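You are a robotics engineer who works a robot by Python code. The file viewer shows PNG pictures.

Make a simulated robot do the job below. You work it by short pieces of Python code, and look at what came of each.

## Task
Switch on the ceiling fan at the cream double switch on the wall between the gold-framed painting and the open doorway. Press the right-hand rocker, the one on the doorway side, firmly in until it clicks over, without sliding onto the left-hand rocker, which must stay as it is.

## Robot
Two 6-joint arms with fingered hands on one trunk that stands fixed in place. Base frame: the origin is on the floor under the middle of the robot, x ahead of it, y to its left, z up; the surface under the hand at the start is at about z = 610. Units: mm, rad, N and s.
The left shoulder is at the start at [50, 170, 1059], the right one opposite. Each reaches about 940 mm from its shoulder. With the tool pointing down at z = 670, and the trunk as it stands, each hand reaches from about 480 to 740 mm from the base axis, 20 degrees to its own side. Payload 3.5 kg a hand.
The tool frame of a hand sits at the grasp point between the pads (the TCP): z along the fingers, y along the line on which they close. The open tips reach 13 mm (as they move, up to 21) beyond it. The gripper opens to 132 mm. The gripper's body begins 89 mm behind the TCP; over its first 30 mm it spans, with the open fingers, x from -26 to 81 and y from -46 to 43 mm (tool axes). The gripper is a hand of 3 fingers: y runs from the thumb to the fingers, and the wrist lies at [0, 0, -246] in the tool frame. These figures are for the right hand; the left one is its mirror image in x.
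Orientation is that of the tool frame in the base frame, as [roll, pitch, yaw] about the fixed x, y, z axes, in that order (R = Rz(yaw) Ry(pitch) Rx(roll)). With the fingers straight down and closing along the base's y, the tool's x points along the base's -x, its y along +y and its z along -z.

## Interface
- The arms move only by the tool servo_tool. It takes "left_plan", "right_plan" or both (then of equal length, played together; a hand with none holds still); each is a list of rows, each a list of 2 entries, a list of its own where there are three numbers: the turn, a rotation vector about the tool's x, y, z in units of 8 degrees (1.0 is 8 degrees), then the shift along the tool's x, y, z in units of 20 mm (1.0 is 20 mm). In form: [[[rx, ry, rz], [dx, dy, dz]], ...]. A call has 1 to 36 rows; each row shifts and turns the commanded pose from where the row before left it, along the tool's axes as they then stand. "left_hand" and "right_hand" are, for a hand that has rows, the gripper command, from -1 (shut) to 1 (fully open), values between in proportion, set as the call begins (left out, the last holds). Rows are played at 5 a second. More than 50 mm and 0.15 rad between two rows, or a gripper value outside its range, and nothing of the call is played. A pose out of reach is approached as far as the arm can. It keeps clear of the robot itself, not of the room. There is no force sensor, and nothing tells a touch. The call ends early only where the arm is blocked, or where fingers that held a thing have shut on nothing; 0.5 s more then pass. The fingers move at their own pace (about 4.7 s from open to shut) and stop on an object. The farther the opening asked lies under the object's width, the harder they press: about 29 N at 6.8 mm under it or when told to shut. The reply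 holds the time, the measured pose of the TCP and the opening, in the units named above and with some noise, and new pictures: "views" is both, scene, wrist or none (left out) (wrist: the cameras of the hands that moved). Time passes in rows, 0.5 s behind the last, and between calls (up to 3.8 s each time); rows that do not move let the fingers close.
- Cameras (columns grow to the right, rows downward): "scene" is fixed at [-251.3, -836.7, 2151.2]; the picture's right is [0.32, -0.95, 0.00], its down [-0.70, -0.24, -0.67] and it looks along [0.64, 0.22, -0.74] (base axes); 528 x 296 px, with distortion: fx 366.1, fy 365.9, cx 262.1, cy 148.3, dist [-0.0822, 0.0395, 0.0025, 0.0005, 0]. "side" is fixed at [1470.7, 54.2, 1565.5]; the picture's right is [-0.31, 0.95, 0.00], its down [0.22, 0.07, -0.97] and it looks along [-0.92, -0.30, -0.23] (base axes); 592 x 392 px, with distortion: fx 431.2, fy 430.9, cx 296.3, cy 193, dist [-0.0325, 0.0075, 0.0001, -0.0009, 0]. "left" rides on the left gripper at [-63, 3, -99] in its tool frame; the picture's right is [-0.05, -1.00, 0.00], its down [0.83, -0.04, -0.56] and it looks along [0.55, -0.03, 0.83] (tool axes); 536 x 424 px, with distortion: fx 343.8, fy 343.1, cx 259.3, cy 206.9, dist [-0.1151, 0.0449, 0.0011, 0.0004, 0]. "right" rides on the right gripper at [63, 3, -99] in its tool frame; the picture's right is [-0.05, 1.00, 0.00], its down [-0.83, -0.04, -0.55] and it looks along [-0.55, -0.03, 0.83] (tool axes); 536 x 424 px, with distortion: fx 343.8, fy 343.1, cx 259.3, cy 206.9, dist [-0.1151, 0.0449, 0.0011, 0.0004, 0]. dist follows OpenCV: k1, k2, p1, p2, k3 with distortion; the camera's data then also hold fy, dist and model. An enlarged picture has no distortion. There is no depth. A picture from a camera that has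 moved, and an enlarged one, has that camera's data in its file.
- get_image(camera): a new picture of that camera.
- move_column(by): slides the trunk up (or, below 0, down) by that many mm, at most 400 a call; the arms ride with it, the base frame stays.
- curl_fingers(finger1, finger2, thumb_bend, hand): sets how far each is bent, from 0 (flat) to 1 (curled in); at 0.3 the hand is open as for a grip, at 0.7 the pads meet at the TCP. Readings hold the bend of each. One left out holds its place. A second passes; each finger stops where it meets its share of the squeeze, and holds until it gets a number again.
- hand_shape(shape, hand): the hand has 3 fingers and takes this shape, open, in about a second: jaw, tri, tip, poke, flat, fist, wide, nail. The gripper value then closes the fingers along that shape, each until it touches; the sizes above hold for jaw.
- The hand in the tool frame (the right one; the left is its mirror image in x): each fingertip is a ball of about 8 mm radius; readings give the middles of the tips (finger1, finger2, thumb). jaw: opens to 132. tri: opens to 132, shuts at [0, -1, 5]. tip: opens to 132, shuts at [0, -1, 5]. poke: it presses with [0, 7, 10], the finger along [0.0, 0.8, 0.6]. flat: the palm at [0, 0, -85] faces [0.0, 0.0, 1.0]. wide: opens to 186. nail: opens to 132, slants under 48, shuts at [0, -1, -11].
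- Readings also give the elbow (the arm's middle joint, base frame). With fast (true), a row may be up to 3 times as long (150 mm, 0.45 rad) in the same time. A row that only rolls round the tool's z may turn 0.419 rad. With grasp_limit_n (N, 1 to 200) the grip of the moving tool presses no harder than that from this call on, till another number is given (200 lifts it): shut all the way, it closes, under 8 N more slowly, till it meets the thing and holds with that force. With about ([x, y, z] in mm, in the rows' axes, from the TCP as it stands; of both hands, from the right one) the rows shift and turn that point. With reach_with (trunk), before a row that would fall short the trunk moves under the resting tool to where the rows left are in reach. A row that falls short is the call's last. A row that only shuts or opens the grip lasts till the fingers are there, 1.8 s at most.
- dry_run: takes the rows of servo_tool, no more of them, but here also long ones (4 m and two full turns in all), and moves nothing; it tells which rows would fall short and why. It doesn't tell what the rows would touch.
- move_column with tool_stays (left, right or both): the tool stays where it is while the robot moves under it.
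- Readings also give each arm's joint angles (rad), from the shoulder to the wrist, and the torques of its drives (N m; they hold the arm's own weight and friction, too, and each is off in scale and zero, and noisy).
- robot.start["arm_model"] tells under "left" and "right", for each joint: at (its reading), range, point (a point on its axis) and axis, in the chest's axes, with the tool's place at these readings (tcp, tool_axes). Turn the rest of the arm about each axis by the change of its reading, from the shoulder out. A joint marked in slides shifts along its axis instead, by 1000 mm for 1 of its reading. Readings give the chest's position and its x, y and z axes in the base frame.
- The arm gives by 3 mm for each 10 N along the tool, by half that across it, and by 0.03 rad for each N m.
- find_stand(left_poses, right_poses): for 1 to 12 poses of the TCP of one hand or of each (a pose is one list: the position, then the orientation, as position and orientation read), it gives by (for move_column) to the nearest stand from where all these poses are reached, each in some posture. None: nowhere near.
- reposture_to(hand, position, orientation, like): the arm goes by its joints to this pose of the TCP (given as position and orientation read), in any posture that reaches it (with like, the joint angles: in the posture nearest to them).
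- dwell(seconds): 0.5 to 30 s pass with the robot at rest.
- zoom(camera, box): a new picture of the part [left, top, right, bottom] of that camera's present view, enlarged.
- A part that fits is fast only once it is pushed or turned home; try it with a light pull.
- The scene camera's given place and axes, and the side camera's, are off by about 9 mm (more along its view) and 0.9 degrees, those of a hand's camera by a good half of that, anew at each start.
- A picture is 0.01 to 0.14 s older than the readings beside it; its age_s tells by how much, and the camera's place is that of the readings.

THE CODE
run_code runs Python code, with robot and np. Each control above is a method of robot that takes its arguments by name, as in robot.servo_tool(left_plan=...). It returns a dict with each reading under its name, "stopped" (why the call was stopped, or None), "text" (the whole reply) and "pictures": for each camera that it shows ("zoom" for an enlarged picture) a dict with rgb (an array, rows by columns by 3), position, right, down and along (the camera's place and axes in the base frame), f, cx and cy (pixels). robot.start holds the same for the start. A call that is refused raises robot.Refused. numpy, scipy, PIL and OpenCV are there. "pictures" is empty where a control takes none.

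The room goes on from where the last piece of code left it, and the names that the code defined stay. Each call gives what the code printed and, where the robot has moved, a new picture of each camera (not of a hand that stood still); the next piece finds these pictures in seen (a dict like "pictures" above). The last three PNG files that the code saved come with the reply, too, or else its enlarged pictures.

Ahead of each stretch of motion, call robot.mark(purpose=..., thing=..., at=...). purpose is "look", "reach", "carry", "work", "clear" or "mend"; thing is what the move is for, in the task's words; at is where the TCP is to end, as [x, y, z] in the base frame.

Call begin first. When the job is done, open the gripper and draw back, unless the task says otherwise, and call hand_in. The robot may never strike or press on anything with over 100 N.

Request:
begin()

```text
The code runs in /workdir/runs/start0.
time_s: 0.0
left_position: [682.9, 170.6, 1094.3]
left_orientation: [-3.141, 0.0, -3.141]
left_grip_width: 131.6
left_shape: jaw
left_bend: [0.3, 0.3, 0.3]
left_fingertips: [[-12.3, 73.3, 5.2], [12.2, 74.0, 5.7], [0.8, -75.2, 3.9]]
left_joint angles: [0.0, 1.993, 0.0, 0.274, 0.0, -1.993, 1.571]
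left_joint torques: [-0.39, 12.87, -0.84, 9.97, -0.11, 0.0, 0.04]
left_elbow: [590.9, 167.6, 1300.0]
right_position: [683.0, -169.3, 1078.6]
right_orientation: [-3.142, 0.0, -3.141]
right_grip_width: 131.6
right_shape: jaw
right_bend: [0.3, 0.3, 0.3]
right_fingertips: [[12.3, 73.6, 5.6], [-11.5, 73.7, 5.2], [-0.4, -74.9, 4.6]]
right_joint angles: [0.0, 1.972, 0.0, 0.267, 0.0, -1.972, -1.571]
right_joint torques: [0.0, 15.19, 0.04, 7.74, -0.24, 0.03, -0.04]
right_elbow: [588.9, -170.1, 1289.0]
trunk travel left (down, up): [-544.0, 166.0]
chest position: [2.0, -0.1, 1058.7]
chest axes: [[1.0, 0.0, -0.0004], [0.0, 1.0, 0.0], [0.0004, 0.0, 1.0]]
at 0 s; pictures: scene, right, left, side
```

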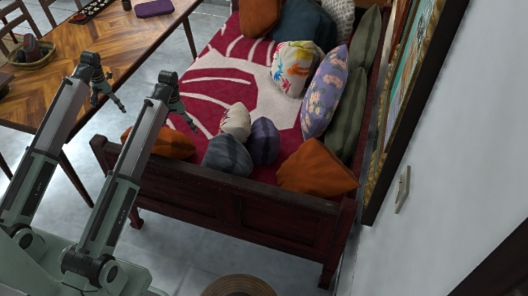

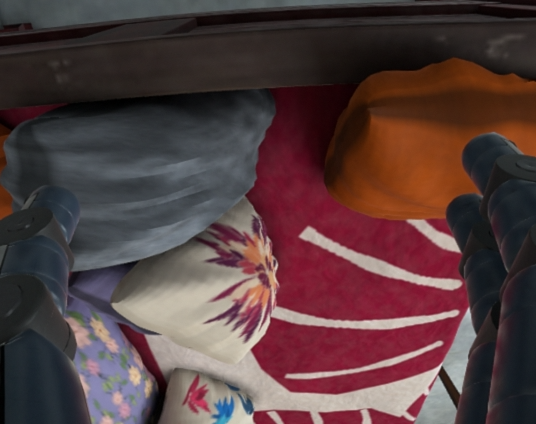

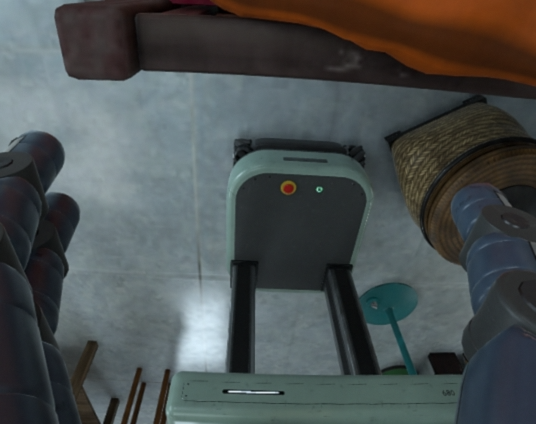

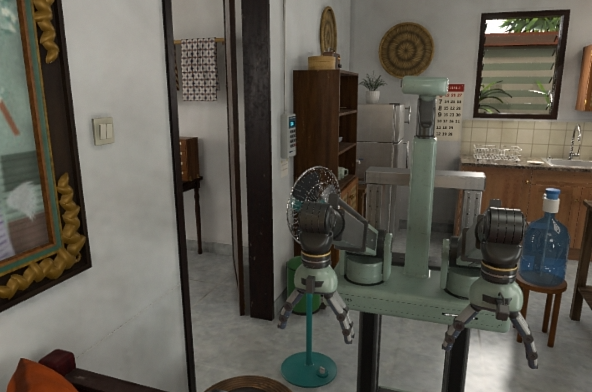

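```python
from PIL import Image
import json
print({k:v for k,v in robot.start.items() if k not in ('pictures','text')})
a=robot.zoom(camera='side',box=[73,105,133,155])
b=robot.zoom(camera='scene',box=[370,155,435,220])
for n,r in (('a',a),('b',b)):
    p=r['pictures']['zoom']
    print({k:v for k,v in p.items() if k!='rgb'},p['rgb'].shape)
    Image.fromarray(p['rgb']).save(n+'.png')
```

```text
{'stopped': None, 'time_s': 0.0, 'left_position': [682.9, 170.6, 1094.3], 'left_orientation': [-3.141, 0.0, -3.141], 'left_grip_width': 131.6, 'left_shape': 'jaw', 'left_bend': [0.3, 0.3, 0.3], 'left_fingertips': [[-12.3, 73.3, 5.2], [12.2, 74.0, 5.7], [0.8, -75.2, 3.9]], 'left_joint angles': [0.0, 1.993, 0.0, 0.274, 0.0, -1.993, 1.571], 'left_joint torques': [-0.39, 12.87, -0.84, 9.97, -0.11, 0.0, 0.04], 'left_elbow': [590.9, 167.6, 1300.0], 'right_position': [683.0, -169.3, 1078.6], 'right_orientation': [-3.142, 0.0, -3.141], 'right_grip_width': 131.6, 'right_shape': 'jaw', 'right_bend': [0.3, 0.3, 0.3], 'right_fingertips': [[12.3, 73.6, 5.6], [-11.5, 73.7, 5.2], [-0.4, -74.9, 4.6]], 'right_joint angles': [0.0, 1.972, 0.0, 0.267, 0.0, -1.972, -1.571], 'right_joint torques': [0.0, 15.19, 0.04, 7.74, -0.24, 0.03, -0.04], 'right_elbow': [588.9, -170.1, 1289.0], 'trunk travel left (down, up)': [-544.0, 166.0], 'chest position': [2.0, -0.1, 1058.7], 'chest axes': [[1.0, 0.0, -0.0004], [0.0, 1.0, 0.0], [0.0004, 0.0, 1.0]], 'arm_model': {'left': {'at': [0.0, 1.99352, 0.00017, 0.27349, 0.0, -1.99352, 1.5708], 'range': [[-1.8675, 1.8675], [0.66323, 2.40855], [0.0, 0.0], [0.0, 0.27925], [-2.86234, 2.86234], [-2.00713, 2.00713], [-3.00197, 3.00197]], 'point': [[49.6, 170.0, -129.3], [49.6, 170.0, 0.7], [323.1, 170.0, 123.9], [590.7, 170.0, 244.4], [590.7, 170.0, 244.4], [681.9, 170.0, 285.4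], [681.9, 170.0, 220.4]], 'axis': [[-0.0004, 0.0, 1.0], [0.0, -1.0, 0.0], [0.0, 0.0, 0.0], [0.9118, 0.0, 0.4106], [-0.9118, 0.0, -0.4106], [0.0, -1.0, 0.0], [-0.0004, 0.0, 1.0]], 'slides': [False, False, False, True, False, False, False], 'tcp': [682.0, 170.0, 39.1], 'tool_axes': [[-1.0, 0.0, -0.0004], [0.0, 1.0, 0.0], [0.0004, 0.0, -1.0]]}, 'right': {'at': [0.0, 1.97205, 0.0, 0.26651, 0.0, -1.97187, -1.5708], 'range': [[-1.8675, 1.8675], [0.66323, 2.40855], [0.0, 0.0], [0.0, 0.27925], [-2.86234, 2.86234], [-2.00713, 2.00713], [-3.00197, 3.00197]], 'point': [[49.6, -170.0, -129.3], [49.6, -170.0, 0.7], [325.7, -170.0, 118.0], [589.4, -170.0, 230.0], [589.4, -170.0, 230.0], [681.5, -170.0, 269.1], [681.5, -170.0, 204.1]], 'axis': [[0.0004, 0.0, -1.0], [0.0, -1.0, 0.0], [0.0, 0.0, 0.0], [0.9204, 0.0, 0.3909], [0.9204, 0.0, 0.3909], [0.0, -1.0, 0.0001], [0.0005, -0.0001, -1.0]], 'slides': [False, False, False, True, False, False, False], 'tcp': [681.6, -170.0, 22.7], 'tool_axes': [[-1.0, 0.0001, -0.0005], [0.0001, 1.0, -0.0001], [0.0005, -0.0001, -1.0]]}}}
{'position': array([1470.7,   54.2, 1565.5]), 'right': array([-0.3129,  0.9498,  0.    ]), 'down': array([ 0.2217,  0.073 , -0.9724]), 'along': array([-0.9235, -0.3043, -0.2334]), 'f': 3342.7, 'cx': 1803.6, 'cy': 688.7, 'age_s': 0.127} (393, 592, 3)
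{'position': array([-251.3, -836.7, 2151.2]), 'right': array([ 0.3221, -0.9467,  0.    ]), 'down': array([-0.6997, -0.2381, -0.6736]), 'along': array([ 0.6377,  0.217 , -0.7391]), 'f': 1638.7, 'cx': -373.1, 'cy': -29.7, 'age_s': 0.108} (296, 528, 3)
at 0 s; pictures: a.png, b.png
```

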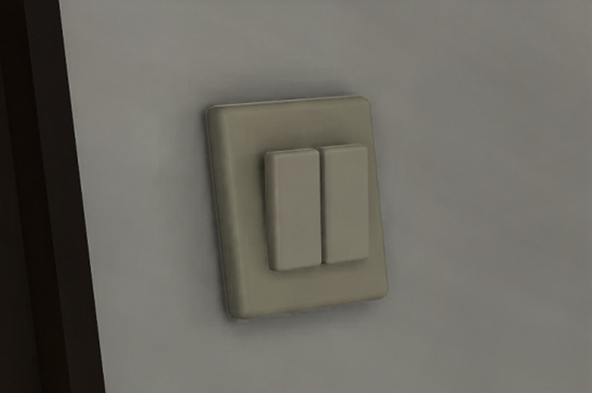

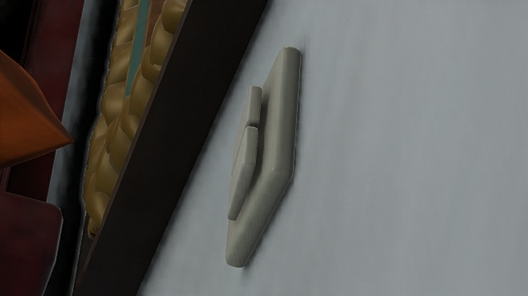

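```python
import cv2
def zs(cam,box,name,scale=2):
    r=robot.zoom(camera=cam,box=box); p=r['pictures']['zoom']
    im=Image.fromarray(p['rgb']); im=im.resize((im.width*scale,im.height*scale),Image.LANCZOS); im.save(name+'.png')
    q=dict(p); q['f']=p['f']*scale; q['cx']=(p['cx']+.5)*scale-.5; q['cy']=(p['cy']+.5)*scale-.5; q['rgb']=np.array(im)
    return q
def ray(p,u,v):
    d=np.array(p['along'])+np.array(p['right'])*(u-p['cx'])/p['f']+np.array(p['down'])*(v-p['cy'])/p['f']
    return np.array(p['position'],float),d/np.linalg.norm(d)
def tri(*rs):
    A=np.zeros((3,3));b=np.zeros(3)
    for o,d in rs:
        M=np.eye(3)-np.outer(d,d);A+=M;b+=M@o
    x=np.linalg.solve(A,b)
    return x,[round(float(np.linalg.norm(np.cross(x-o,d))),1) for o,d in rs]
def proj(p,X):
    d=np.array(X)-np.array(p['position']); z=d@p['along']
    return np.array([p['cx']+p['f']*(d@p['right'])/z,p['cy']+p['f']*(d@p['down'])/z])
S1=zs('side',[80,110,126,150],'s1')
C1=zs('scene',[380,162,425,216],'c1')
S0=zs('side',[0,0,300,392],'s0')
```

```text
at 0 s; pictures: s1.png, c1.png, s0.png
```

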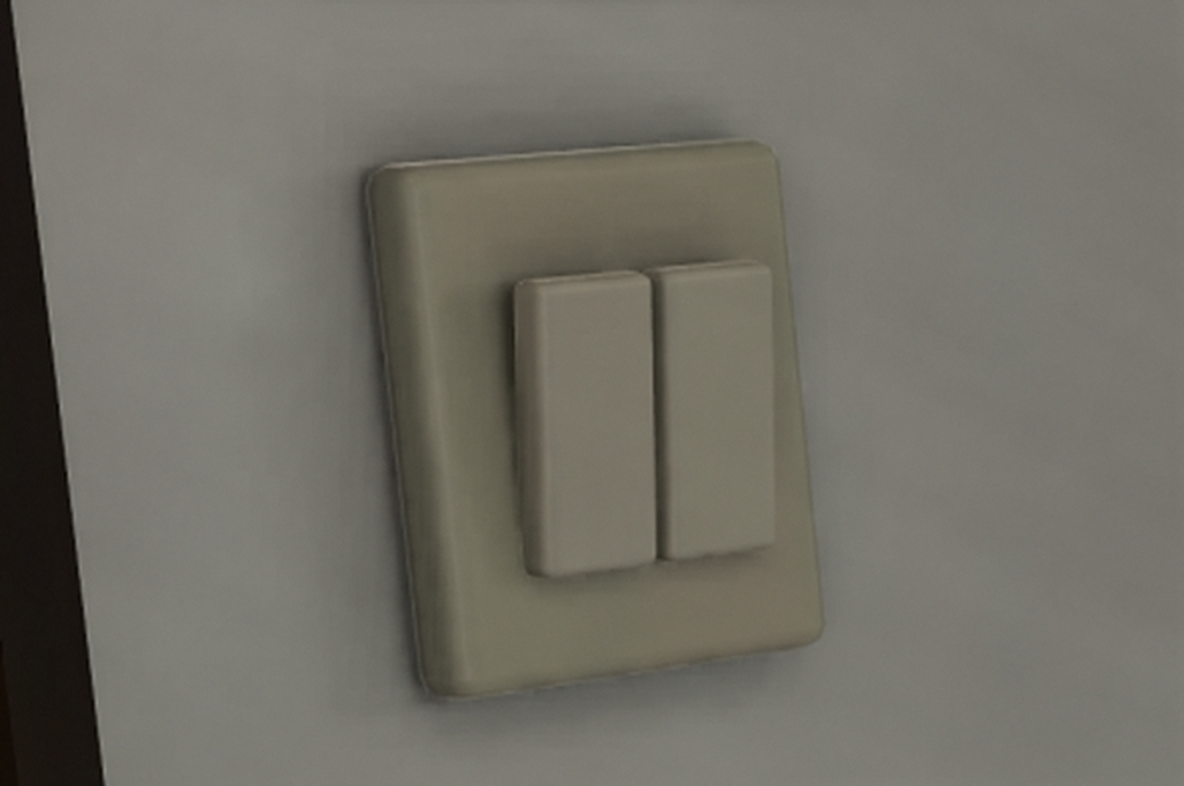

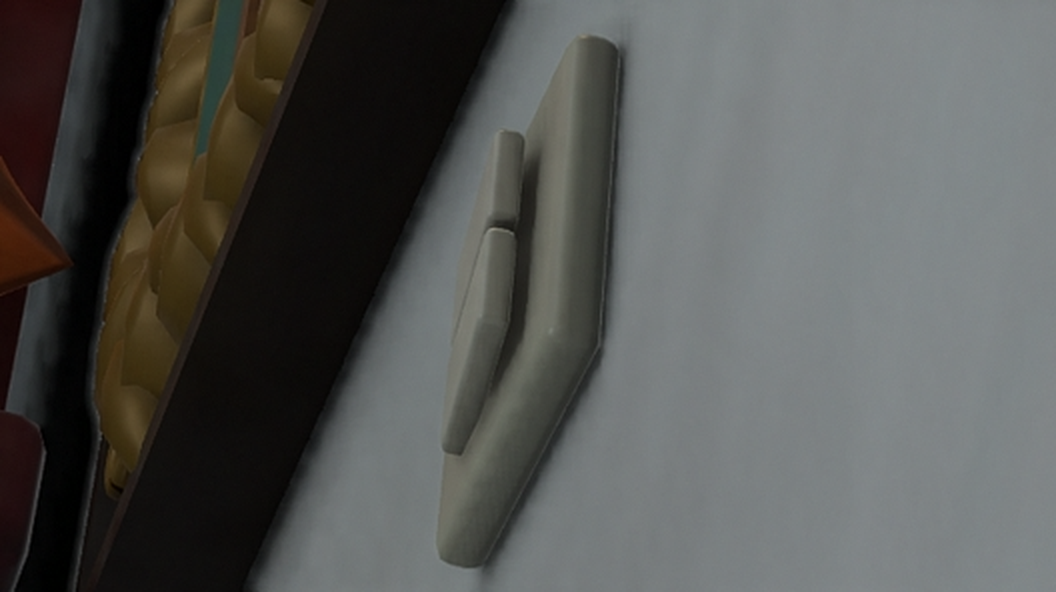

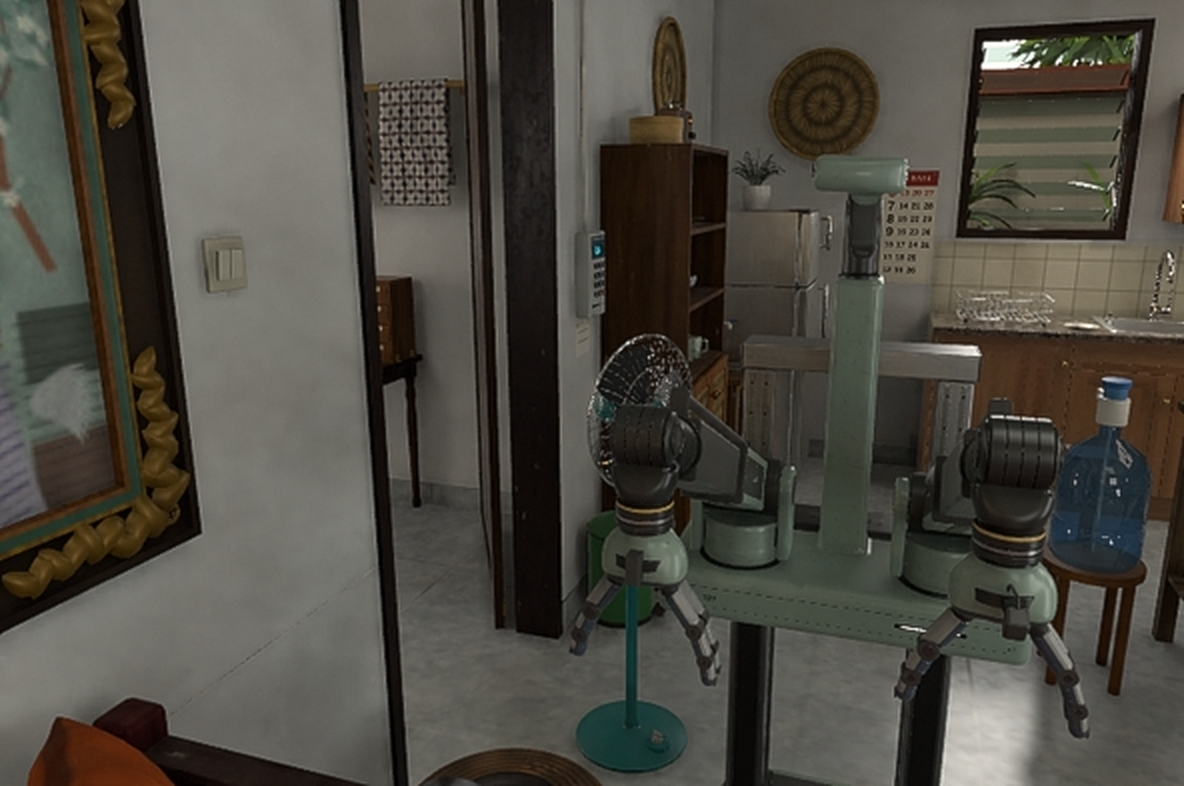

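```python
np.set_printoptions(precision=3,suppress=True)
pts={'plateTLback':((371,172),(617,42)),
'plateTLfront':((408,178),(577,42)),
'plateTRfront':((774,152),(553,332)),
'plateBRfront':((820,636),(440,552)),
'L_TL':((541,287),(499,133)),
'L_TR':((648,279),(490,217)),
'R_TL':((665,274),(489,233)),
'R_TR':((769,267),(479,320)),
'R_BR':((774,542),(443,447))}
P={}
for k,(s,c) in pts.items():
    P[k],e=tri(ray(S1,*s),ray(C1,*c)); print(k,P[k],e)
# wall direction from horizontal edges
def hdir(p,a,b):
    n=np.cross(ray(p,*a)[1],ray(p,*b)[1]); d=np.cross(n,[0,0,1]); d/=np.linalg.norm(d); return d,np.degrees(np.arctan(d[1]/d[0]))
print(hdir(S0,(0,633),(200,534)))
print(hdir(C1,(619,55),(602,335)))
print(hdir(S1,(470,697),(800,646)))
C0=zs('scene',[264,0,528,296],'c0')
```

```text
plateTLback [ 378.102 -989.858 1483.129] [7.5, 7.5]
plateTLfront [ 377.436 -982.435 1481.782] [6.8, 6.8]
plateTRfront [ 295.994 -982.203 1481.291] [7.5, 7.5]
plateBRfront [ 296.476 -981.784 1398.267] [6.9, 6.9]
L_TL [ 362.73  -971.93  1463.373] [6.8, 6.8]
L_TR [ 338.846 -971.928 1462.86 ] [6.8, 6.8]
R_TL [ 334.315 -972.175 1463.198] [6.6, 6.6]
R_TR [ 310.518 -971.993 1462.626] [6.7, 6.7]
R_BR [ 311.096 -976.511 1416.191] [6.9, 6.9]
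(array([ 1.   , -0.015,  0.   ]), np.float64(-0.8409981355428737))
(array([ 1.   ,  0.015, -0.   ]), np.float64(0.8422258436925424))
(array([ 1.   , -0.027,  0.   ]), np.float64(-1.55522068594552))
at 0 s; pictures: c0.png
```

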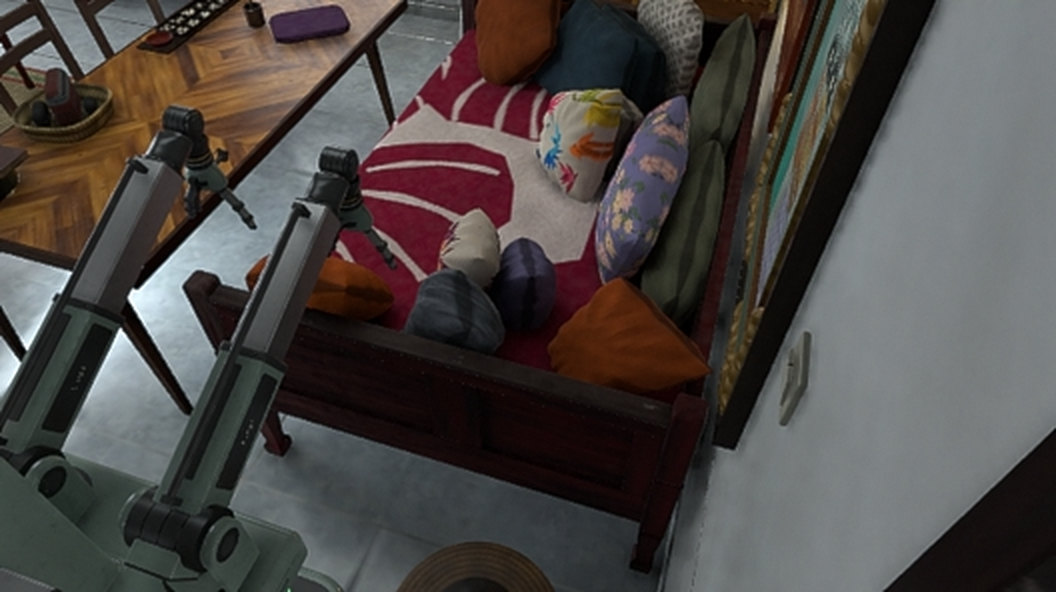

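```python
robot.mark(purpose='reach',thing='right-hand rocker of the cream double switch',at=[322,-880,1454])
r=robot.hand_shape(shape='poke',hand='right')
print(r['text'])
H1=zs('side',[265,240,375,355],'h1')
H2=zs('scene',[150,70,220,145],'h2')
```

```text
time_s: 1.6
left_position: [683.4, 170.6, 1094.3]
left_orientation: [-3.141, 0.0, -3.141]
left_grip_width: 131.6
left_shape: jaw
left_bend: [0.3, 0.3, 0.3]
left_fingertips: [[-12.3, 73.3, 5.2], [12.2, 74.0, 5.7], [0.8, -75.2, 3.9]]
left_joint angles: [0.0, 1.993, 0.0, 0.274, 0.0, -1.993, 1.571]
left_joint torques: [-0.37, 12.83, -0.93, 10.34, -0.09, -0.02, 0.04]
left_elbow: [594.2, 169.8, 1300.6]
right_position: [683.4, -169.3, 1078.7]
right_orientation: [-3.142, 0.0, -3.141]
right_grip_width: 0.0
right_shape: poke
right_bend: [0.73, 0.73, 1.0]
right_fingertips: [[11.8, 14.8, -17.9], [-11.6, 15.0, -17.7], [-0.3, 24.7, -14.5]]
right_joint angles: [0.0, 1.972, 0.0, 0.267, 0.0, -1.972, -1.571]
right_joint torques: [-0.05, 15.38, 0.11, 7.61, -0.16, 0.02, -0.09]
right_elbow: [588.9, -170.1, 1289.0]
trunk travel left (down, up): [-544.0, 166.0]
chest position: [2.0, -0.1, 1058.7]
chest axes: [[1.0, 0.0, -0.0004], [0.0, 1.0, 0.0], [0.0004, 0.0, 1.0]]
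at 2 s; pictures: scene, right, side, h1.png, h2.png
```

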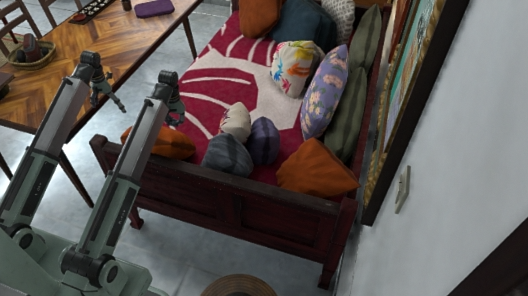

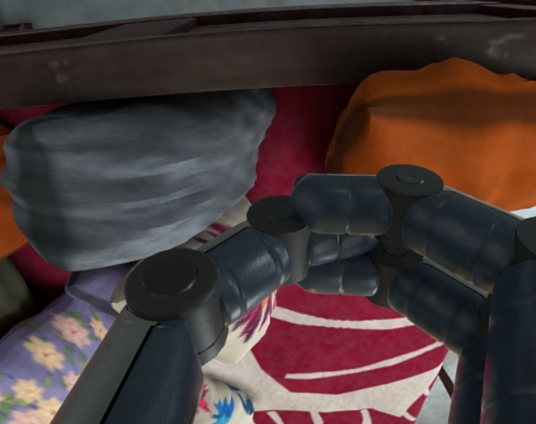

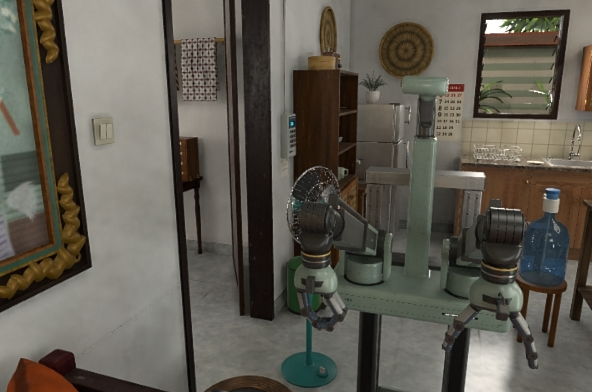

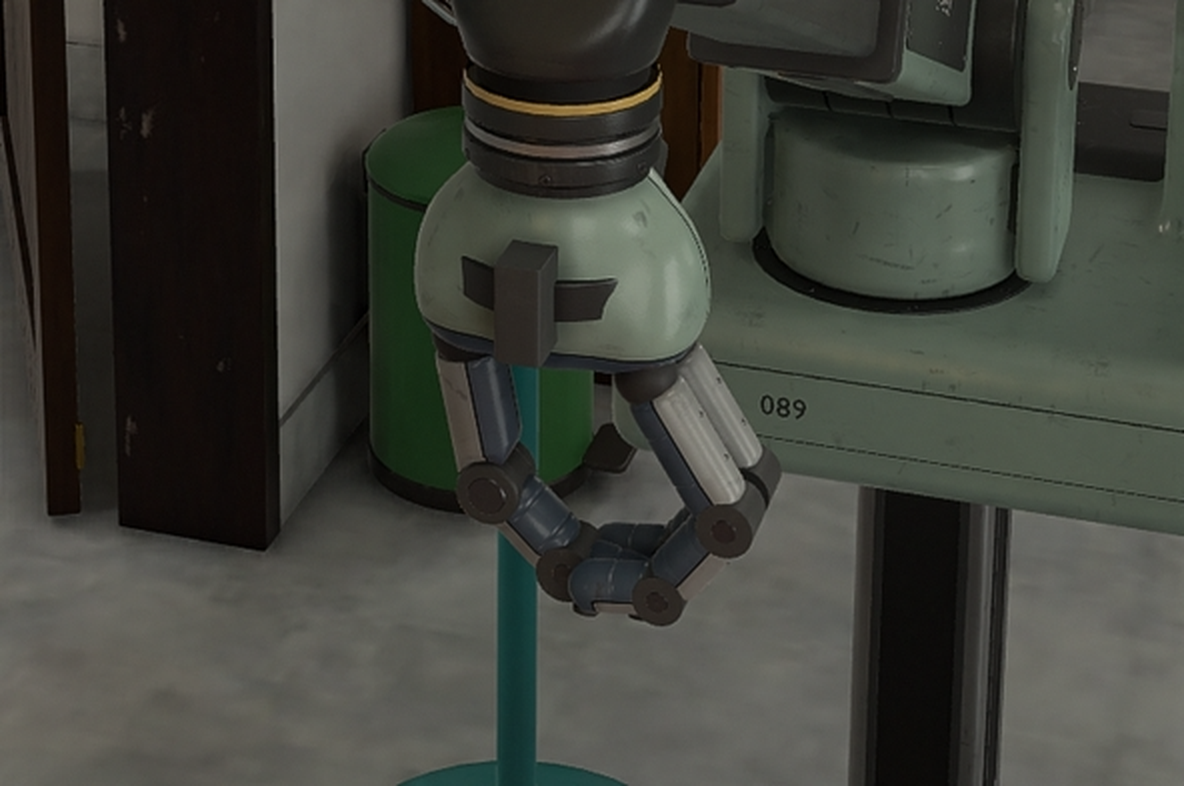

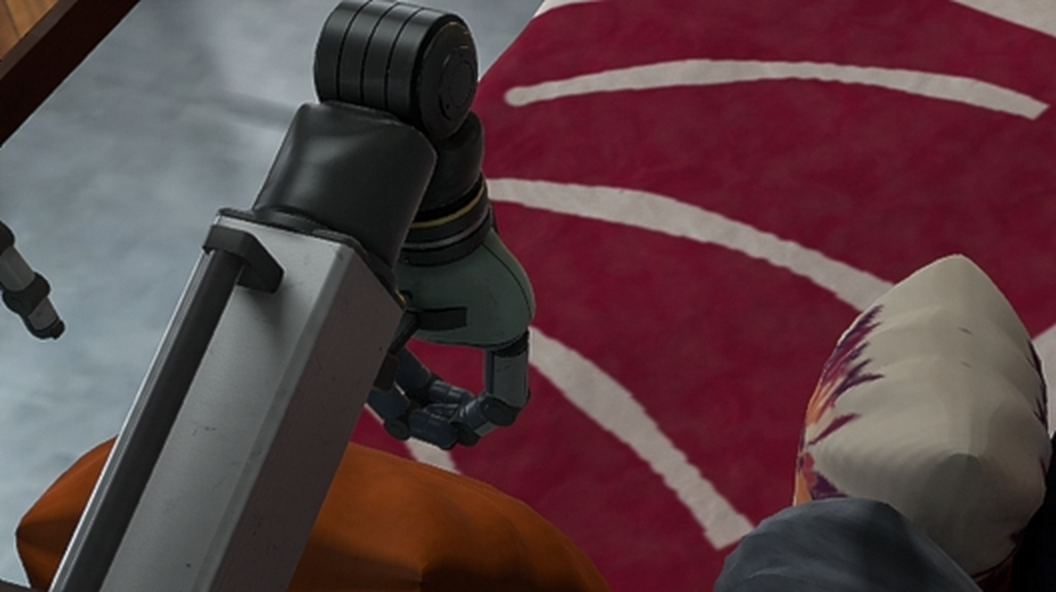

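```python
r=robot.get_image(camera='right')
print(r['text']); print(r.keys())
H1=zs('side',[290,280,360,345],'h1')
```

```text
taken
dict_keys(['stopped', 'text', 'taken', 'pictures'])
at 2 s; pictures: h1.png
```

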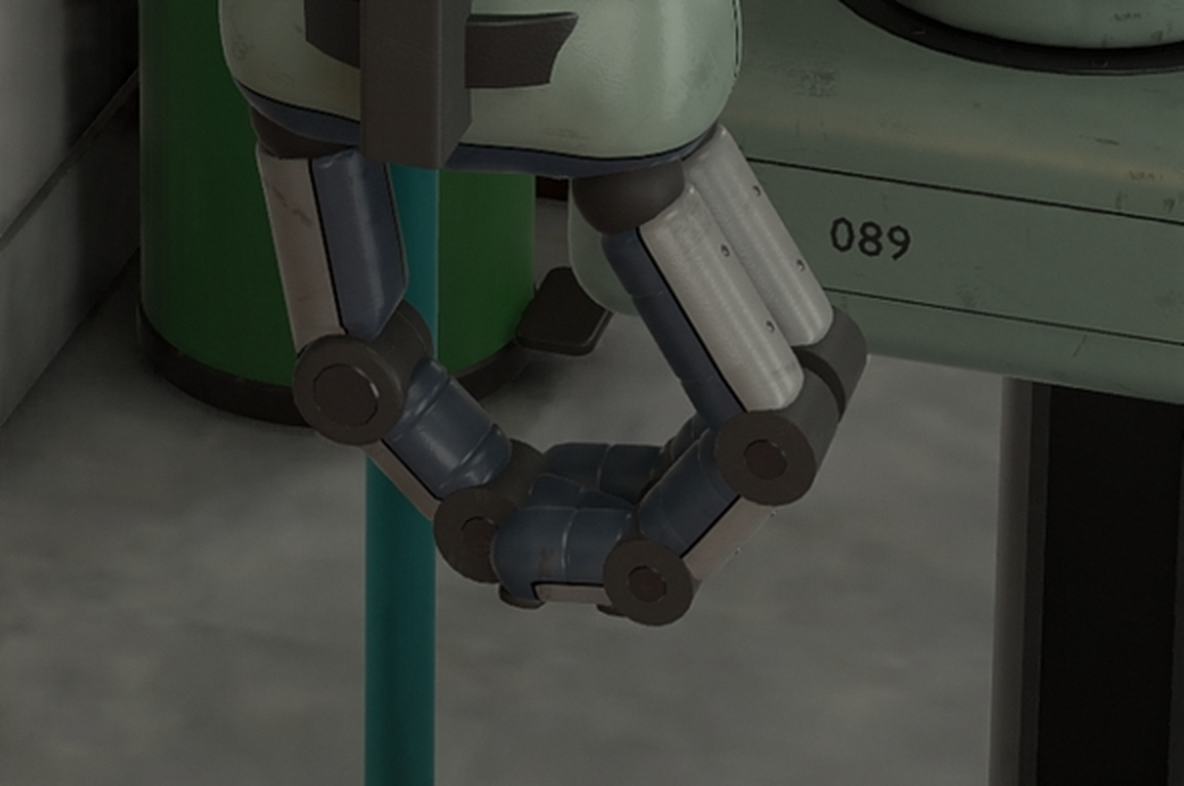

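```python
from scipy.spatial.transform import Rotation as Rot
def pose(r,h='right'): return np.array(r[h+'_position'],float),Rot.from_euler('xyz',r[h+'_orientation']).as_matrix()
p0=np.array([683.3,-169.3,1078.7]); R0=Rot.from_euler('xyz',[-3.142,0,-3.141]).as_matrix()
cam=seen['right']; print({k:v for k,v in cam.items() if k!='rgb'})
def uray(p,u,v):
    K=np.array([[p['f'],0,p['cx']],[0,p.get('fy',p['f']),p['cy']],[0,0,1]])
    x,y=cv2.undistortPoints(np.array([[[u,v]]],float),K,np.array(p['dist'],float))[0,0]
    d=np.array(p['along'])+np.array(p['right'])*x+np.array(p['down'])*y
    return np.array(p['position'],float),d/np.linalg.norm(d)
def toolx(rr,x):
    o=R0.T@(rr[0]-p0); d=R0.T@rr[1]; return o+d*(x-o[0])/d[0]
for n,uv,x in (('th mid',(172,275),10),('th dist',(275,212),9),('f1 dist',(410,178),21),('f1 mid',(550,238),22)):
    print(n,toolx(uray(cam,*uv),x))
for n,uv,x in (('th base',(305,120),0),('th mid',(345,393),-10),('th dist',(478,537),-9),('f2 base',(630,185),-12),('f2 mid',(765,458),-22),('f2 dist',(647,582),-21),('f2 tip',(535,552),-12)):
    print(n,toolx(ray(H1,*uv),x))
c0=robot.start['pictures']['right']
for n,uv,x in (('open th dist',(20,225),9),('open th mid',(0,300),10),('open f1 dist',(530,165),21)):
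    print(n,toolx(uray(c0,*uv),x))
H3=zs('side',[435,265,545,375],'h3')
```

```text
{'position': array([ 619.8, -167.8, 1178.3]), 'right': array([0.052, 0.999, 0.   ]), 'down': array([ 0.831, -0.043,  0.555]), 'along': array([ 0.554, -0.029, -0.832]), 'f': 343.8, 'cx': 259.3, 'cy': 206.9, 'fy': 343.1, 'dist': array([-0.115,  0.045,  0.001,  0.   ,  0.   ]), 'model': 'radial', 'age_s': 0.112}
th mid [ 10.    -20.696 -45.087]
th dist [  9.      3.092 -20.663]
f1 dist [ 21.     37.042 -25.654]
f1 mid [ 22.     54.471 -52.129]
th base [ -0.    -25.278 -80.49 ]
th mid [-10.    -14.718 -35.224]
th dist [ -9.      9.228 -11.299]
f2 base [-12.     35.851 -83.583]
f2 mid [-22.     62.202 -42.931]
f2 dist [-21.     42.247 -15.633]
f2 tip [-12.     20.257 -12.136]
open th dist [  9.    -73.029 -21.033]
open th mid [ 10.    -58.903 -51.211]
open f1 dist [ 21.     72.982 -20.082]
at 2 s; pictures: h3.png
```

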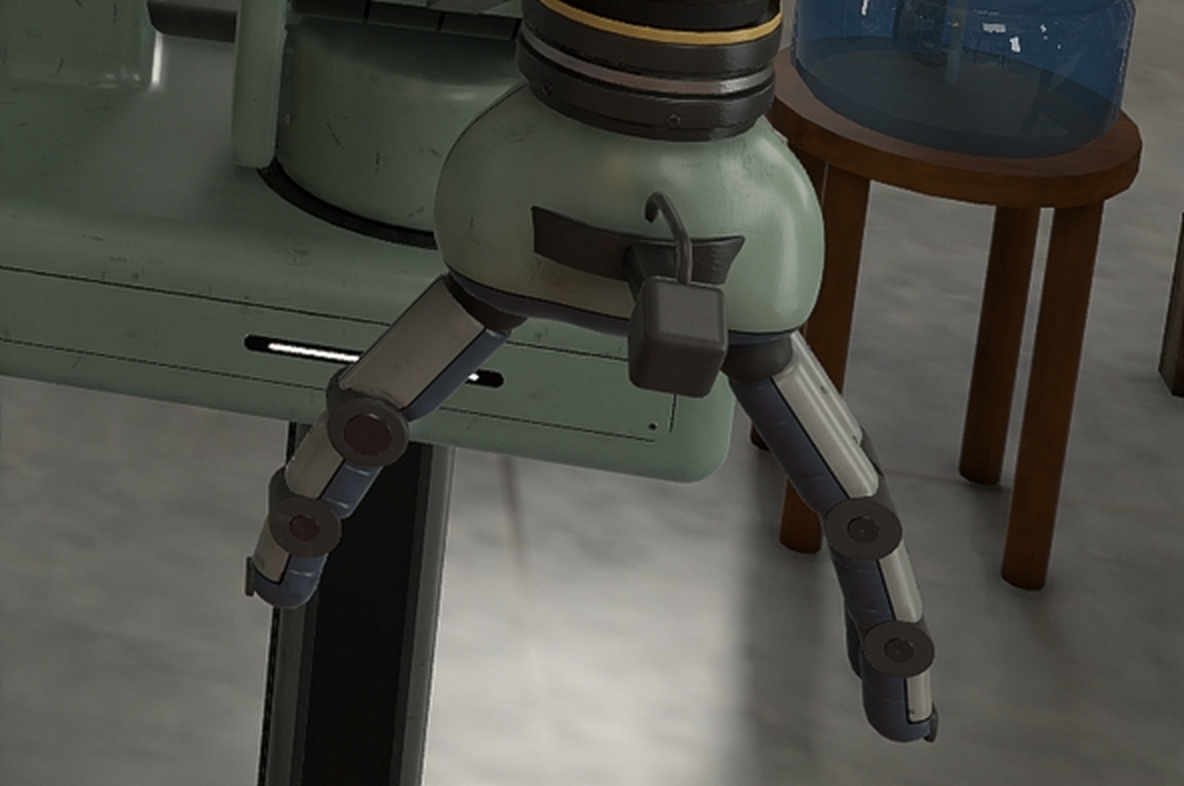

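```python
Rg=np.array([[-1,0,0],[0,0,-1],[0,-1,0]],float).T
print(np.linalg.det(Rg)); eg=Rot.from_matrix(Rg).as_euler('xyz'); print(eg)
print(robot.find_stand(right_poses=[[322,-850,1424,*eg],[340,-985,1445,*eg]])['text'])
def rows_from(poses,p,R):
    rows=[]
    for q,Q in poses:
        rv=Rot.from_matrix(R.T@Q).as_rotvec()/np.radians(8); d=R.T@(q-p)/20
        rows.append([rv.tolist(),d.tolist()]); p,R=q,Q
    return rows
def path(p,R,q,Q,n,pivot=np.zeros(3)):
    rv=Rot.from_matrix(R.T@Q).as_rotvec(); out=[]
    a=p+R@pivot; b=q+Q@pivot
    for i in range(1,n+1):
        s=.5-.5*np.cos(np.pi*i/n); M=R@Rot.from_rotvec(rv*s).as_matrix()
        out.append((a+(b-a)*s-M@pivot,M))
    return out
ps=path(p0,R0,np.array([322,-850,1424.]),Rg,32)
rows=rows_from(ps,p0,R0)
print(max(np.linalg.norm(x[1]) for x in rows)*20)
print(robot.dry_run(right_plan=rows+[[[0,0,0],[0,0,6]]])['text'])
```

```text
1.0
[-1.571  0.    -3.142]
by: None
41.386055103533714
right hand would fall short: row 8, 9, 10, 33 (row 8: joint 5 at its end (1 is at the shoulder); short by 29.0 mm and 0.052 rad; the last pose is in reach with the trunk moved by 50.0 mm; with reach_with the robot looks for a place from which the rows are in reach)
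right fingertips at the last pose, as now bent (base frame): [[309.0, -952.0, 1411.0], [333.0, -952.0, 1411.0], [321.0, -956.0, 1401.0]]
at 2 s; pictures: scene, side
```

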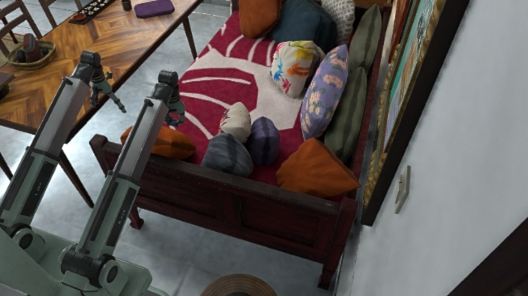

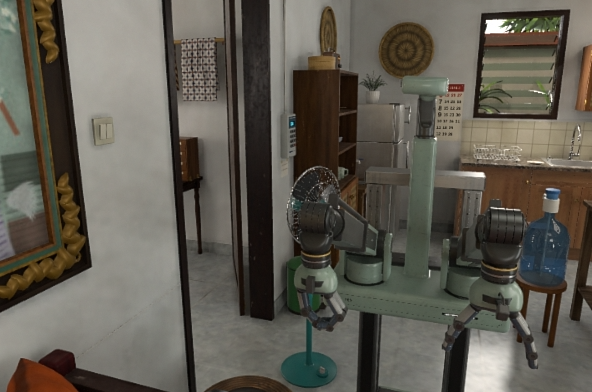

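```python
W=np.array([0,0,-246.4])
def ik(p,R,h=0):
    s=np.array([51.6,-170.1,1059.4+h]); w=p+R@W-s; L=np.linalg.norm(w); a=w/L
    yaw=-np.arctan2(w[1],w[0]); el=np.arcsin(a[2])
    bend=np.arccos(a@R[:,2])
    ax0=np.cross(a,[0,0,1]); ax0/=np.linalg.norm(ax0)
    ax=-np.cross(a,R[:,2]); ax/=np.linalg.norm(ax)
    j5=np.arctan2(np.cross(ax0,ax)@a,ax0@ax)
    j7=-1.5708+np.arctan2(np.cross(-ax,R[:,1])@R[:,2],-ax@R[:,1])
    return np.array([yaw,el+np.pi/2,(L-686.5)/1000+.2665,j5,-bend,j7])
print(ik(p0,R0))
for h in (0,60,100,130,160):
    print(h,ik(np.array([322,-850,1424.]),Rg,h),ik(np.array([322,-960,1424.]),Rg,h),ik(np.array([340,-985,1445.]),Rg,h))
def arc(p,R,q,Q,n,h):
    s0=np.array([51.6,-170.1,1059.4+h])
    def sph(w):
        L=np.linalg.norm(w); return np.array([L,np.arctan2(w[1],w[0]),np.arcsin(w[2]/L)])
    a=sph(p+R@W-s0); b=sph(q+Q@W-s0); rv=Rot.from_matrix(R.T@Q).as_rotvec(); out=[]
    v=np.minimum(1,np.minimum(np.arange(1,n+1),np.arange(n,0,-1))/6); S=np.cumsum(v)/v.sum()
    for s in S:
        L,y,e=a+(b-a)*s; M=R@Rot.from_rotvec(rv*s).as_matrix()
        out.append((s0+L*np.array([np.cos(e)*np.cos(y),np.cos(e)*np.sin(y),np.sin(e)])-M@W,M))
    return out
h=110
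ps=arc(p0,R0,np.array([322,-850,1424.-h]),Rg,28,0)
for q,Q in ps: print(q.round(),ik(q,Q))
rows=rows_from(ps,p0,R0)
print(max(np.linalg.norm(x[1]) for x in rows)*20)
print(robot.dry_run(right_plan=rows+[[[0,0,0],[0,0,6.5]]])['text'])
```

```text
[-0.001  1.969  0.265  0.    -1.969 -1.57 ]
0 [ 1.013  2.191  0.208 -0.821 -0.808 -2.503] [ 1.109  2.112  0.288 -0.768 -0.696 -2.503] [ 1.101  2.115  0.325 -0.775 -0.703 -2.499]
60 [ 1.013  2.108  0.175 -0.883 -0.754 -2.416] [ 1.109  2.036  0.259 -0.837 -0.643 -2.416] [ 1.101  2.043  0.296 -0.84  -0.653 -2.417]
100 [ 1.013  2.049  0.155 -0.935 -0.718 -2.345] [ 1.109  1.982  0.242 -0.894 -0.608 -2.345] [ 1.101  1.992  0.279 -0.892 -0.62  -2.351]
130 [ 1.013  2.001  0.142 -0.981 -0.69  -2.285] [ 1.109  1.94   0.231 -0.944 -0.582 -2.285] [ 1.101  1.952  0.267 -0.938 -0.596 -2.296]
160 [ 1.013  1.952  0.13  -1.033 -0.664 -2.219] [ 1.109  1.896  0.221 -1.    -0.558 -2.219] [ 1.101  1.911  0.256 -0.989 -0.572 -2.235]
[ 682. -177. 1079.] [ 0.006  1.969  0.264 -0.012 -1.969 -1.582]
[ 681. -192. 1079.] [ 0.021  1.97   0.263 -0.037 -1.969 -1.607]
[ 677. -214. 1079.] [ 0.043  1.972  0.26  -0.074 -1.968 -1.643]
[ 673. -243. 1080.] [ 0.072  1.974  0.257 -0.122 -1.963 -1.691]
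[ 666. -279. 1082.] [ 0.109  1.976  0.253 -0.183 -1.951 -1.751]
[ 658. -322. 1085.] [ 0.153  1.979  0.248 -0.252 -1.931 -1.82 ]
[ 648. -364. 1089.] [ 0.197  1.981  0.243 -0.319 -1.903 -1.885]
[ 637. -404. 1095.] [ 0.241  1.984  0.238 -0.381 -1.869 -1.947]
[ 625. -444. 1101.] [ 0.286  1.987  0.233 -0.44  -1.828 -2.005]
[ 612. -482. 1108.] [ 0.33   1.99   0.228 -0.494 -1.782 -2.058]
[ 598. -519. 1117.] [ 0.374  1.993  0.223 -0.543 -1.731 -2.106]
[ 583. -555. 1126.] [ 0.418  1.995  0.218 -0.588 -1.676 -2.149]
[ 567. -589. 1136.] [ 0.462  1.998  0.213 -0.63  -1.617 -2.188]
[ 551. -621. 1147.] [ 0.506  2.001  0.208 -0.667 -1.554 -2.223]
[ 534. -651. 1159.] [ 0.55   2.004  0.203 -0.7   -1.489 -2.253]
[ 516. -680. 1171.] [ 0.594  2.007  0.198 -0.731 -1.421 -2.279]
[ 497. -707. 1185.] [ 0.638  2.009  0.193 -0.759 -1.351 -2.301]
[ 478. -732. 1198.] [ 0.682  2.012  0.188 -0.784 -1.279 -2.32 ]
[ 459. -754. 1213.] [ 0.726  2.015  0.183 -0.808 -1.206 -2.334]
[ 439. -775. 1228.] [ 0.771  2.018  0.178 -0.83  -1.131 -2.345]
[ 418. -794. 1243.] [ 0.815  2.021  0.173 -0.85  -1.055 -2.352]
[ 397. -810. 1258.] [ 0.859  2.023  0.168 -0.871 -0.979 -2.355]
[ 376. -824. 1274.] [ 0.903  2.026  0.163 -0.891 -0.902 -2.354]
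[ 358. -834. 1287.] [ 0.94   2.028  0.159 -0.909 -0.837 -2.349]
[ 344. -841. 1298.] [ 0.969  2.03   0.156 -0.925 -0.786 -2.342]
[ 333. -846. 1306.] [ 0.991  2.032  0.153 -0.937 -0.747 -2.335]
[ 326. -849. 1311.] [ 1.006  2.033  0.152 -0.946 -0.721 -2.329]
[ 322. -850. 1314.] [ 1.013  2.033  0.151 -0.95  -0.708 -2.326]
43.714377346430446
every row is in reach
right fingertips at the last pose, as now bent (base frame): [[308.0, -963.0, 1300.0], [332.0, -963.0, 1300.0], [320.0, -967.0, 1290.0]]
at 2 s; pictures: scene, side
```

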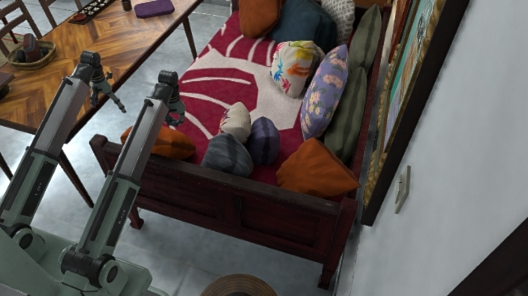

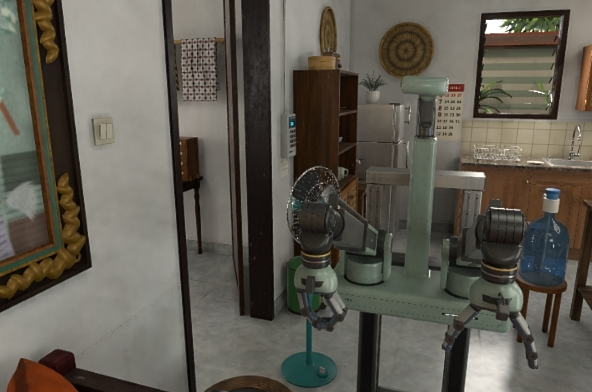

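```python
robot.mark(purpose='reach',thing='right-hand rocker of the cream double switch',at=[322,-860,1424])
r=robot.curl_fingers(thumb_bend=0.57,hand='right')
def show(r):
    for k in ('stopped','time_s','right_position','right_orientation','right_bend','right_fingertips','right_joint angles','right_joint torques','chest position'): print(k,r[k])
show(r)
r=robot.move_column(by=110)
show(r)
H1=zs('side',[265,200,375,310],'h1')
```

```text
stopped None
time_s 3.7
right_position [682.7, -169.0, 1080.8]
right_orientation [-3.142, 0.0, -3.141]
right_bend [0.76, 0.76, 0.92]
right_fingertips [[12.8, 12.9, -23.3], [-11.2, 11.8, -23.1], [0.6, 19.8, -21.8]]
right_joint angles [0.0, 1.974, 0.0, 0.267, 0.0, -1.974, -1.571]
right_joint torques [0.22, 15.71, -0.12, 7.51, -0.2, -0.04, -0.09]
chest position [2.0, -0.1, 1058.7]
stopped None
time_s 5.7
right_position [682.3, -170.4, 1189.9]
right_orientation [-3.142, 0.0, -3.141]
right_bend [0.76, 0.76, 0.92]
right_fingertips [[12.8, 12.9, -23.3], [-11.2, 11.8, -23.1], [0.6, 19.8, -21.8]]
right_joint angles [0.0, 1.974, 0.0, 0.267, 0.0, -1.974, -1.571]
right_joint torques [-0.13, 15.52, 0.28, 8.3, -0.18, -0.06, -0.09]
chest position [1.3, 0.4, 1166.7]
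at 6 s; pictures: scene, right, left, side, h1.png
```

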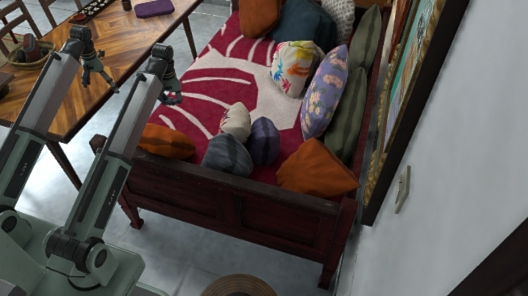

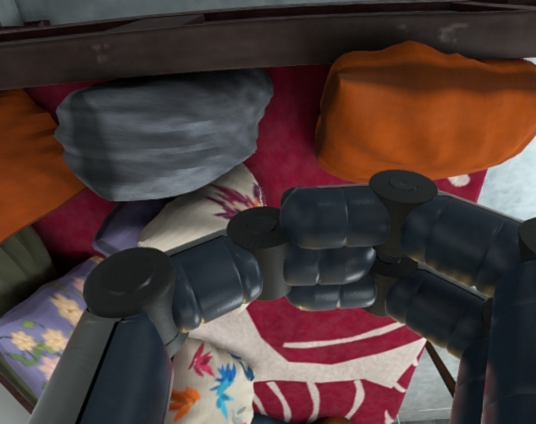

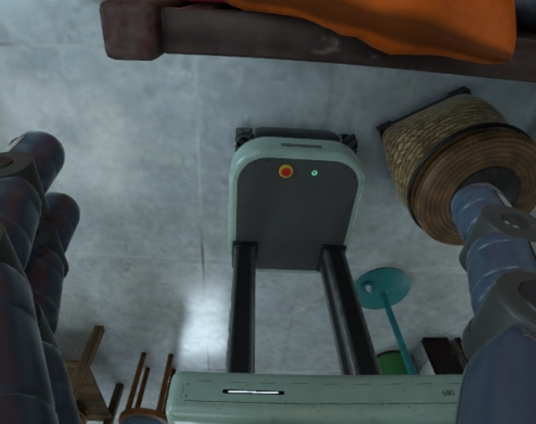

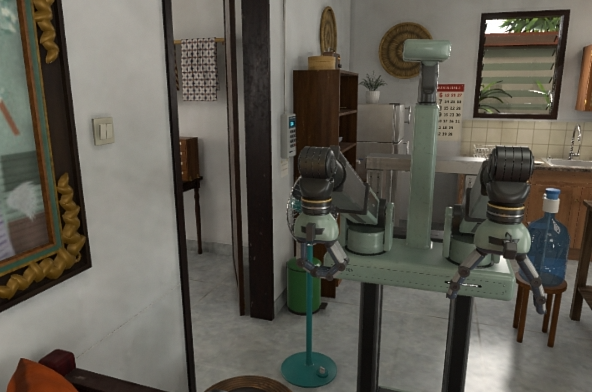

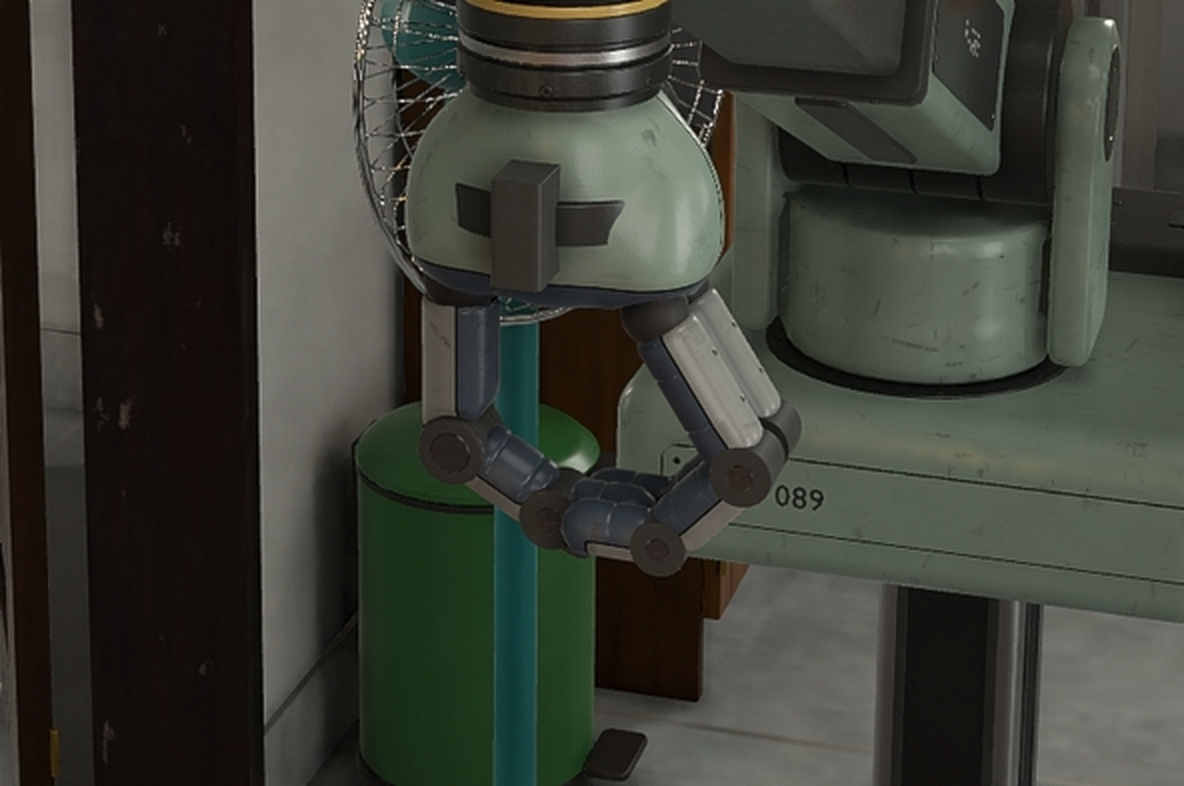

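```python
robot.mark(purpose='mend',thing='pressing finger for the right-hand rocker',at=[682,-170,1190])
r=robot.curl_fingers(finger1=0.25,finger2=0.25,thumb_bend=0.57,hand='right')
show(r)
H1=zs('side',[265,200,375,310],'h1')
```

```text
stopped None
time_s 7.1
right_position [682.3, -170.4, 1190.2]
right_orientation [-3.142, 0.0, -3.141]
right_bend [0.59, 0.59, 0.64]
right_fingertips [[11.6, 30.6, -6.1], [-11.4, 29.9, -5.9], [-0.1, -13.4, -1.2]]
right_joint angles [0.0, 1.974, 0.0, 0.267, 0.0, -1.974, -1.571]
right_joint torques [-0.01, 15.25, 0.22, 8.08, -0.23, 0.01, -0.11]
chest position [1.3, 0.4, 1166.8]
at 7 s; pictures: scene, right, side, h1.png
```

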